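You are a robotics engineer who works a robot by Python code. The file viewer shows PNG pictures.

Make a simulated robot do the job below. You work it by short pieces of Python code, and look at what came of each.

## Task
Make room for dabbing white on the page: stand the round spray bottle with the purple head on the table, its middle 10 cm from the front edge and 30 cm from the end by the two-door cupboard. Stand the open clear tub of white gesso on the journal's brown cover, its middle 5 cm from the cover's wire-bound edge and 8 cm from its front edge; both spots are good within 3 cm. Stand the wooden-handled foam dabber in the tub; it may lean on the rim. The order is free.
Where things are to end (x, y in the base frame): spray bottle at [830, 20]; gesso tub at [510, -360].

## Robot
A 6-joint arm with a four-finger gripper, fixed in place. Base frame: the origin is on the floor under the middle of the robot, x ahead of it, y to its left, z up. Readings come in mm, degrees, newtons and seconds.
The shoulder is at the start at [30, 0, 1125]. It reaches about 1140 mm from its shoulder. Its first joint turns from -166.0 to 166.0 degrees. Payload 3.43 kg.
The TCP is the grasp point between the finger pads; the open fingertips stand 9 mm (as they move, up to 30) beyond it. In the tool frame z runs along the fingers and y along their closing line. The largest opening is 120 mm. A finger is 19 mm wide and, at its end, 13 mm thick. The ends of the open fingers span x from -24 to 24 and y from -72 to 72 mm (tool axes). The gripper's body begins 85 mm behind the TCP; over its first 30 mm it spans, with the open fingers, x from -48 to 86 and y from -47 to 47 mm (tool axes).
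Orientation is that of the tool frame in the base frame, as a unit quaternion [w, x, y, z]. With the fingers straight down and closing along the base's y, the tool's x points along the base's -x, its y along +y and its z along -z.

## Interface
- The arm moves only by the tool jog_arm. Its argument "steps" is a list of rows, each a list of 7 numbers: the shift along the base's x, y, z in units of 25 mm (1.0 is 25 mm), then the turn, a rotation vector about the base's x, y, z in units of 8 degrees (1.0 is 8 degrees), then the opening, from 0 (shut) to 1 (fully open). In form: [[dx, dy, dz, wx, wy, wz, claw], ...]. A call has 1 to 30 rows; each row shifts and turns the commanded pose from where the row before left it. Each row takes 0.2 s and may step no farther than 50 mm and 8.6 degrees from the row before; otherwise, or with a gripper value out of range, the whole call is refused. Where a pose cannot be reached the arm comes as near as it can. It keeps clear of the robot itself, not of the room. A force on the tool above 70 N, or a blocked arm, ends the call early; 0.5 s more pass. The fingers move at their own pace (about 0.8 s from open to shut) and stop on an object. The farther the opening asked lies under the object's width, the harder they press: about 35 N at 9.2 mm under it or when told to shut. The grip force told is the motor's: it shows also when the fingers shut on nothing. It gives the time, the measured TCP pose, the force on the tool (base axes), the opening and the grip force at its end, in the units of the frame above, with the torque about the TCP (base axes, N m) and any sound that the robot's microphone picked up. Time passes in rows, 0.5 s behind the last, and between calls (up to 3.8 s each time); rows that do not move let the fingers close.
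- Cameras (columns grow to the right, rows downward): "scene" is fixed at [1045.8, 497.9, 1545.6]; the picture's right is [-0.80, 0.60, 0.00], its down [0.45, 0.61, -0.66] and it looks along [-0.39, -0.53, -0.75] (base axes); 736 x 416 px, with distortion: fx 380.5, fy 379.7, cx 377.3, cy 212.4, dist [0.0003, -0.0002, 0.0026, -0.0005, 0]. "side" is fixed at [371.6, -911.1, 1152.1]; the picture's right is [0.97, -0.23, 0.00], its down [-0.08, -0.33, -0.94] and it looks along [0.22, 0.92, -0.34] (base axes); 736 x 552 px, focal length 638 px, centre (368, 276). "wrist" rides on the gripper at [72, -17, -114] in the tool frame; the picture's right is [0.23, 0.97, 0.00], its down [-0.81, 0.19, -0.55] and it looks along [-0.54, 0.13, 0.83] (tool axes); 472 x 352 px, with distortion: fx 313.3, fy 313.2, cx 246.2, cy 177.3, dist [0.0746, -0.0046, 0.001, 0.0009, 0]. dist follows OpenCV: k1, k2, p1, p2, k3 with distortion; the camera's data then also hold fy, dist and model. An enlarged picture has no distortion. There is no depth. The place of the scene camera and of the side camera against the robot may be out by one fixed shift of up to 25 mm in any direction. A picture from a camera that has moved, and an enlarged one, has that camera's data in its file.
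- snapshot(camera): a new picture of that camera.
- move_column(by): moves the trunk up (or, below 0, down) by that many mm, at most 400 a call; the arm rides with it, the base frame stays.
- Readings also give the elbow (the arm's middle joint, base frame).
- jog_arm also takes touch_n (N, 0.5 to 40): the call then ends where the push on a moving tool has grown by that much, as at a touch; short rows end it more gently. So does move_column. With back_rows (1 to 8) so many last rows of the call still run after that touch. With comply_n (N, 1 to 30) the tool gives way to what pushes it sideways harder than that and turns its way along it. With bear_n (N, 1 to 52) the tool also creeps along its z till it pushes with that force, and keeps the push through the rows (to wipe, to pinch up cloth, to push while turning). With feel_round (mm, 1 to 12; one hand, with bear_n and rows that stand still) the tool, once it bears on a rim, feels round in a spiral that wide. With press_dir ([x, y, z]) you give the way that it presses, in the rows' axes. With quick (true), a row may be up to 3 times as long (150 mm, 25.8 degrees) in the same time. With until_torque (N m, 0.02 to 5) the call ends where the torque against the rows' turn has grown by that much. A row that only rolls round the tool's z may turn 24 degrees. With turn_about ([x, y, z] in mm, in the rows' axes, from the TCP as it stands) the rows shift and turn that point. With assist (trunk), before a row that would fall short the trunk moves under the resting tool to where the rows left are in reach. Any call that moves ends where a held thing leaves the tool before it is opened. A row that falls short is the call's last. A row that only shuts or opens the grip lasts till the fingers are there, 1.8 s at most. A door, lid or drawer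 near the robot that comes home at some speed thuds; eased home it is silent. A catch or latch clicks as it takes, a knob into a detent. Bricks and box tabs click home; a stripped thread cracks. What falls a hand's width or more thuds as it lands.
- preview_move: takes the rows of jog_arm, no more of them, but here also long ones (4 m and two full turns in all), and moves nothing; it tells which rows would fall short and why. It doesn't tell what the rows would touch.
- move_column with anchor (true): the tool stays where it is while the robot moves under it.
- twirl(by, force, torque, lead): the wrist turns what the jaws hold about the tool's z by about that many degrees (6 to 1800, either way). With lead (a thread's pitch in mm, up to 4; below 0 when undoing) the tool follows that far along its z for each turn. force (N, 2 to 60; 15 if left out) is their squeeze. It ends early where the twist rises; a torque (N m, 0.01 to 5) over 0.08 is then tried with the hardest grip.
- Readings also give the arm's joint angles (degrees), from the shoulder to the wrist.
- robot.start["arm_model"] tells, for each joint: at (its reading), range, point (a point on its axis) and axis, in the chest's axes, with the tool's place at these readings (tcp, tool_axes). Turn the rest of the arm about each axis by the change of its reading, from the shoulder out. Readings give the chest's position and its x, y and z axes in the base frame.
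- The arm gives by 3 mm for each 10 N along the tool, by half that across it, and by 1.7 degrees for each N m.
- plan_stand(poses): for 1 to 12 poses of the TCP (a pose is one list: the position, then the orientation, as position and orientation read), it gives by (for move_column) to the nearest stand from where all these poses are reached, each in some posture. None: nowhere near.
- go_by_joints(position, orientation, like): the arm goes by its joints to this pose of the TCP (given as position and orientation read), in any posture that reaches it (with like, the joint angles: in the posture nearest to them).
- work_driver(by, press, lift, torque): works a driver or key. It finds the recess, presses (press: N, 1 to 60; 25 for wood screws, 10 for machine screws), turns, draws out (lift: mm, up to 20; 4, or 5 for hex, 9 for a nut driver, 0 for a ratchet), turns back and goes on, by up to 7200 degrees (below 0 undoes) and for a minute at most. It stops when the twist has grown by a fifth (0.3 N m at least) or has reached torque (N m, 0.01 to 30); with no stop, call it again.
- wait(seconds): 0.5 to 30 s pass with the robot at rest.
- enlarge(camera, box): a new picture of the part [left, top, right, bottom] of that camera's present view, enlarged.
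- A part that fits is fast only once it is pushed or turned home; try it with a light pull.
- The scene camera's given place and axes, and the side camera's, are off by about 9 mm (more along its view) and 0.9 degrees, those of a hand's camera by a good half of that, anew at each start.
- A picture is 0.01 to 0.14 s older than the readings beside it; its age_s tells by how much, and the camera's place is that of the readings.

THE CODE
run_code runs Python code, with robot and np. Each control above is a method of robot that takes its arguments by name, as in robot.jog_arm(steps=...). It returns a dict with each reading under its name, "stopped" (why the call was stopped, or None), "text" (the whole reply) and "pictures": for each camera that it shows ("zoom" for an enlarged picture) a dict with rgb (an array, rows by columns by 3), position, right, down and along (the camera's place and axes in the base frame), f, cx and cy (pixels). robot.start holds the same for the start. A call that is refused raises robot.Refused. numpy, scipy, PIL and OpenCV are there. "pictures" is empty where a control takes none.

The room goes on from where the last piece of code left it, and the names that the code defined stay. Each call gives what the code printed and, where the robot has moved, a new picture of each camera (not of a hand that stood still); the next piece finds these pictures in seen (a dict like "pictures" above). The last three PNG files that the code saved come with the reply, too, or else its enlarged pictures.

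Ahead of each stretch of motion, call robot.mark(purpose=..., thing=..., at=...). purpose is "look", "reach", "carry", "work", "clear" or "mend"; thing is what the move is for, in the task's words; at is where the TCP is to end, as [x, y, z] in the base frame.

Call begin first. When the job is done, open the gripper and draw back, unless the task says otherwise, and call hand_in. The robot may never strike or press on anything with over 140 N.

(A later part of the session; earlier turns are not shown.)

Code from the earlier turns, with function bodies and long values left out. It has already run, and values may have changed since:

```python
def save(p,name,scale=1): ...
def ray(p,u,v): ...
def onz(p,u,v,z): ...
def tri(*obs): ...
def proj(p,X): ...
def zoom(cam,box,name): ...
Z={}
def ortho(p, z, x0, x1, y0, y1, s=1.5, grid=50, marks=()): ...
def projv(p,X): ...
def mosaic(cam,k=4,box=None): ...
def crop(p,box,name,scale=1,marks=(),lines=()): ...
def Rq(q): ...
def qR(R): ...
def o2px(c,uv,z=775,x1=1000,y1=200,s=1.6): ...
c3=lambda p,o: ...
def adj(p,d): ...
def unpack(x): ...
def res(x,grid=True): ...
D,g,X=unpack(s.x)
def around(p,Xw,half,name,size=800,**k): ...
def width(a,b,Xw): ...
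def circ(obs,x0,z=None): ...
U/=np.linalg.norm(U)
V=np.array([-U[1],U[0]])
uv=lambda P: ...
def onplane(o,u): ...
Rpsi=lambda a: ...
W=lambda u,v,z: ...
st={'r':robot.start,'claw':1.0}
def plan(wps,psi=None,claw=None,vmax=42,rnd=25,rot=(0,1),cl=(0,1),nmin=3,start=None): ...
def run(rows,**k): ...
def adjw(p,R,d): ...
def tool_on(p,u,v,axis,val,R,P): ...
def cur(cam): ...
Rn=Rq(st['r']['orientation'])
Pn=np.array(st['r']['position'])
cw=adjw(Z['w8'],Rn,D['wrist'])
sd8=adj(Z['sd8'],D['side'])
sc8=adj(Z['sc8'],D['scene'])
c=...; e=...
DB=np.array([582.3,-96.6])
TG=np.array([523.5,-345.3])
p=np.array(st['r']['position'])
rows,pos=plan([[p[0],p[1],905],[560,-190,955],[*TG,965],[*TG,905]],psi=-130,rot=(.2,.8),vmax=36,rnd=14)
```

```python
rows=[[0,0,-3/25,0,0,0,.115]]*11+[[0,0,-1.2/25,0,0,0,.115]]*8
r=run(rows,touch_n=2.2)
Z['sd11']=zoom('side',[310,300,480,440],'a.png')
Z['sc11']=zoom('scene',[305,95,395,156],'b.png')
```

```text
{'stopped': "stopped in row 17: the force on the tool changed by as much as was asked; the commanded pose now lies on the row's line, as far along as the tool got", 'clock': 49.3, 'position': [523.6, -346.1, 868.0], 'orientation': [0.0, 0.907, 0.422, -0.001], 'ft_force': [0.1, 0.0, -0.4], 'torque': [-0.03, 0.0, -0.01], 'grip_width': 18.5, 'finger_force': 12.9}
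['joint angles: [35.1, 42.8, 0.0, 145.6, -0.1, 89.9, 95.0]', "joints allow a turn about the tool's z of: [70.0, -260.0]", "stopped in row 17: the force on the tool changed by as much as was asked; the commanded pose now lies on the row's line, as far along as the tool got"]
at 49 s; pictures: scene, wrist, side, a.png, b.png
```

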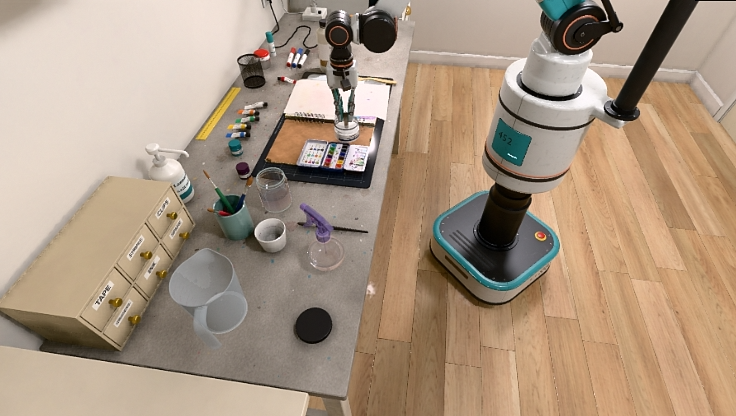

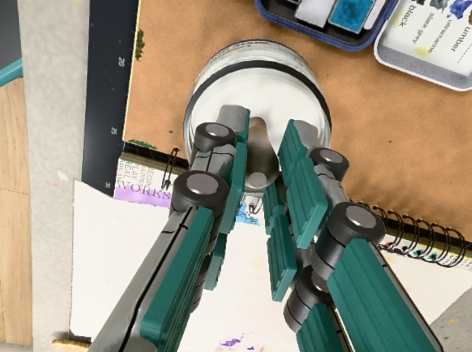

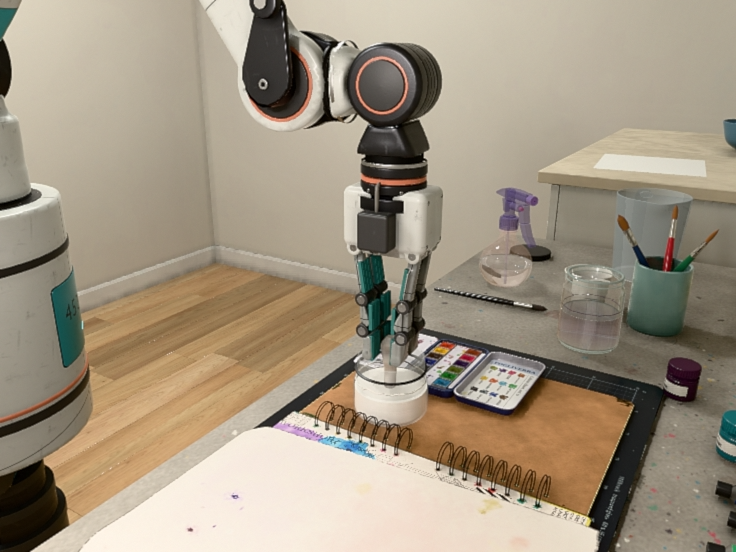

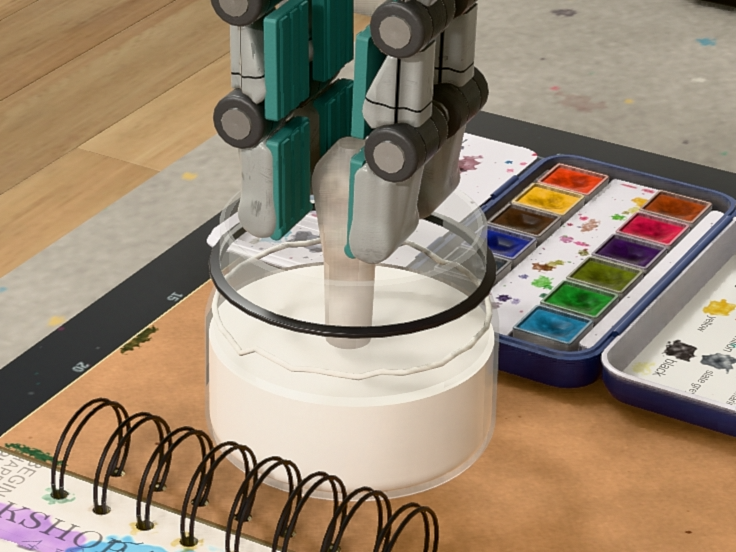

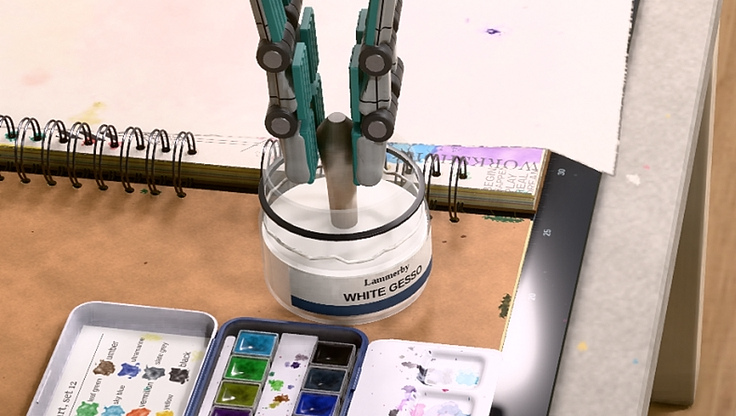

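```python
p=np.array(st['r']['position'])
robot.mark(purpose='clear',thing='wooden-handled foam dabber',at=[480,-318,1030])
rows=[[0]*6+[.2],[0]*6+[.32],[0]*6+[.48]]
st['claw']=.48
rr,pos=plan([[p[0],p[1],950],[480,-318,1030]],claw=1,cl=(0,.8),vmax=34,rnd=15)
r=run(rows+rr)
Z['sd12']=zoom('side',[280,170,680,470],'a.png')
Z['sc12']=zoom('scene',[290,100,400,175],'b.png')
Z['sc13']=zoom('scene',[210,160,430,300],'c.png')
```

```text
{'stopped': None, 'clock': 52.3, 'position': [480.2, -316.4, 1029.2], 'orientation': [0.002, 0.906, 0.422, 0.0], 'ft_force': [0.4, 1.0, -0.3], 'torque': [-0.04, 0.01, -0.03], 'grip_width': 119.7, 'finger_force': 0.1}
['joint angles: [35.3, 20.5, 0.0, 128.5, 0.0, 89.7, 94.8]', "joints allow a turn about the tool's z of: [70.0, -260.0]"]
at 52 s; pictures: scene, wrist, side, a.png, b.png, c.png
```

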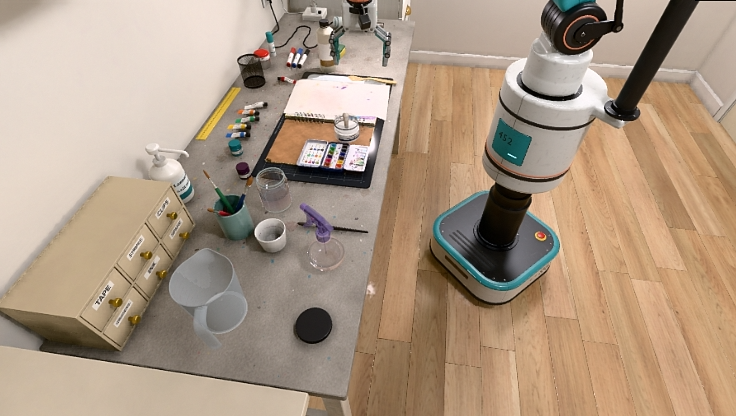

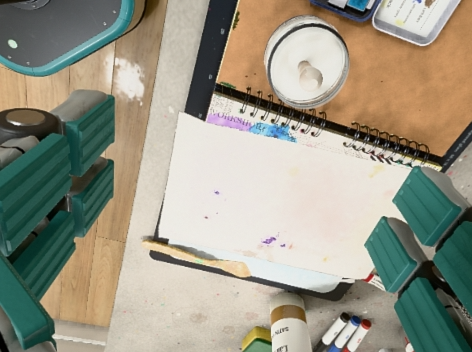

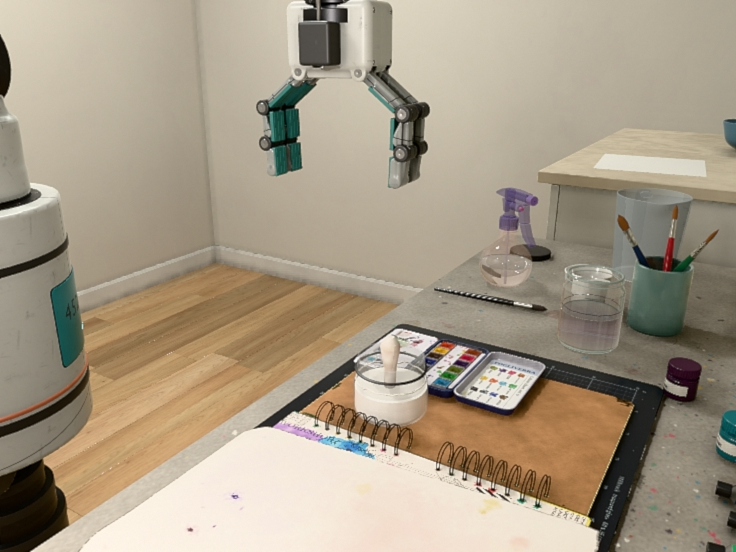

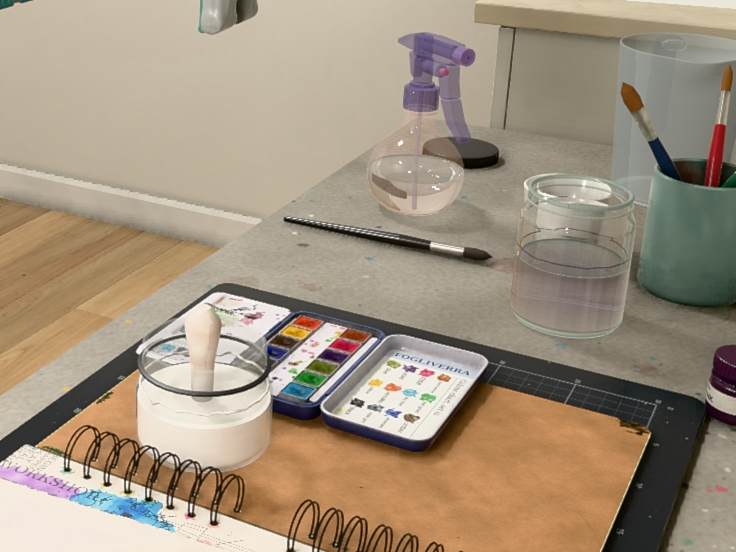

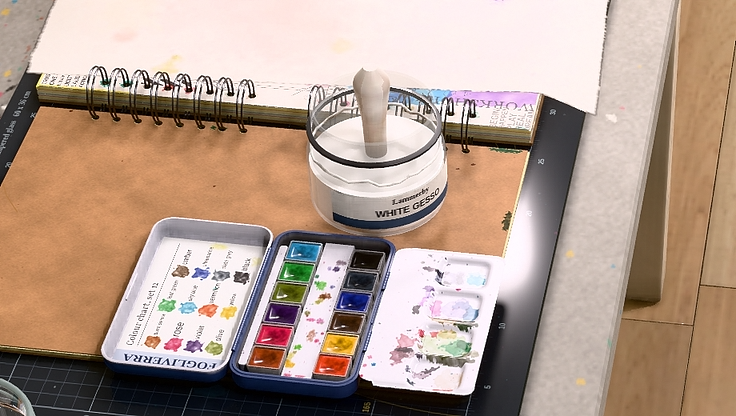

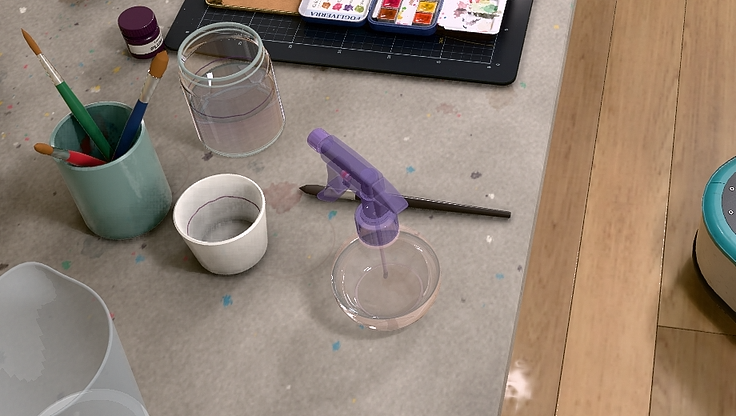

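```python
a=adj(Z['sd12'],D['side']);b=adj(Z['sc12'],D['scene']);c3_=adj(Z['sc13'],D['scene'])
bt=tri((a,415,170),(c3_,385,275));print('bottle',bt,tri((a,421,96),(c3_,377,222)))
cn=np.array([965,310]);print('from front',(bt[0][:2]-cn)@U,'from end',-(bt[0][:2]-cn)@V)
c,e=circ([(a,137,362),(a,269,368),(a,203,394),(a,200,335),(b,308,128),(b,443,124),(b,376,166),(b,340,94),(b,410,93)],[523,-347,822,37]);print('tub',c,e,uv(c[:3]),np.linalg.norm(c[:2]-[510,-360]))
print('dabber top',tri((a,202,306),(b,369,71)))
print('tin moved',(onz(b,218,256,774.3)-X['black']).round(1),(onz(a,357,403,774.3)-X['black']).round(1))
```

```text
bottle (array([828.6,  21.2, 796.2]), [0.4, 0.4]) (array([828.4,  21.9, 867. ]), [0.1, 0.1])
from front 107.60799890322575 from end 300.71733999229804
tub [ 523.7 -343.5  822.1   37.3] 1.5 [ 80.   57.7 822.1] 21.44621178670026
dabber top (array([ 523.3, -344.5,  858.7]), [1.3, 1.3])
tin moved [24.4 -0.9  0. ] [22.7 21.2  0. ]
at 52 s; pictures: none, as the robot has not moved
```

Request:
hand_in()

```text
Handed in.
```

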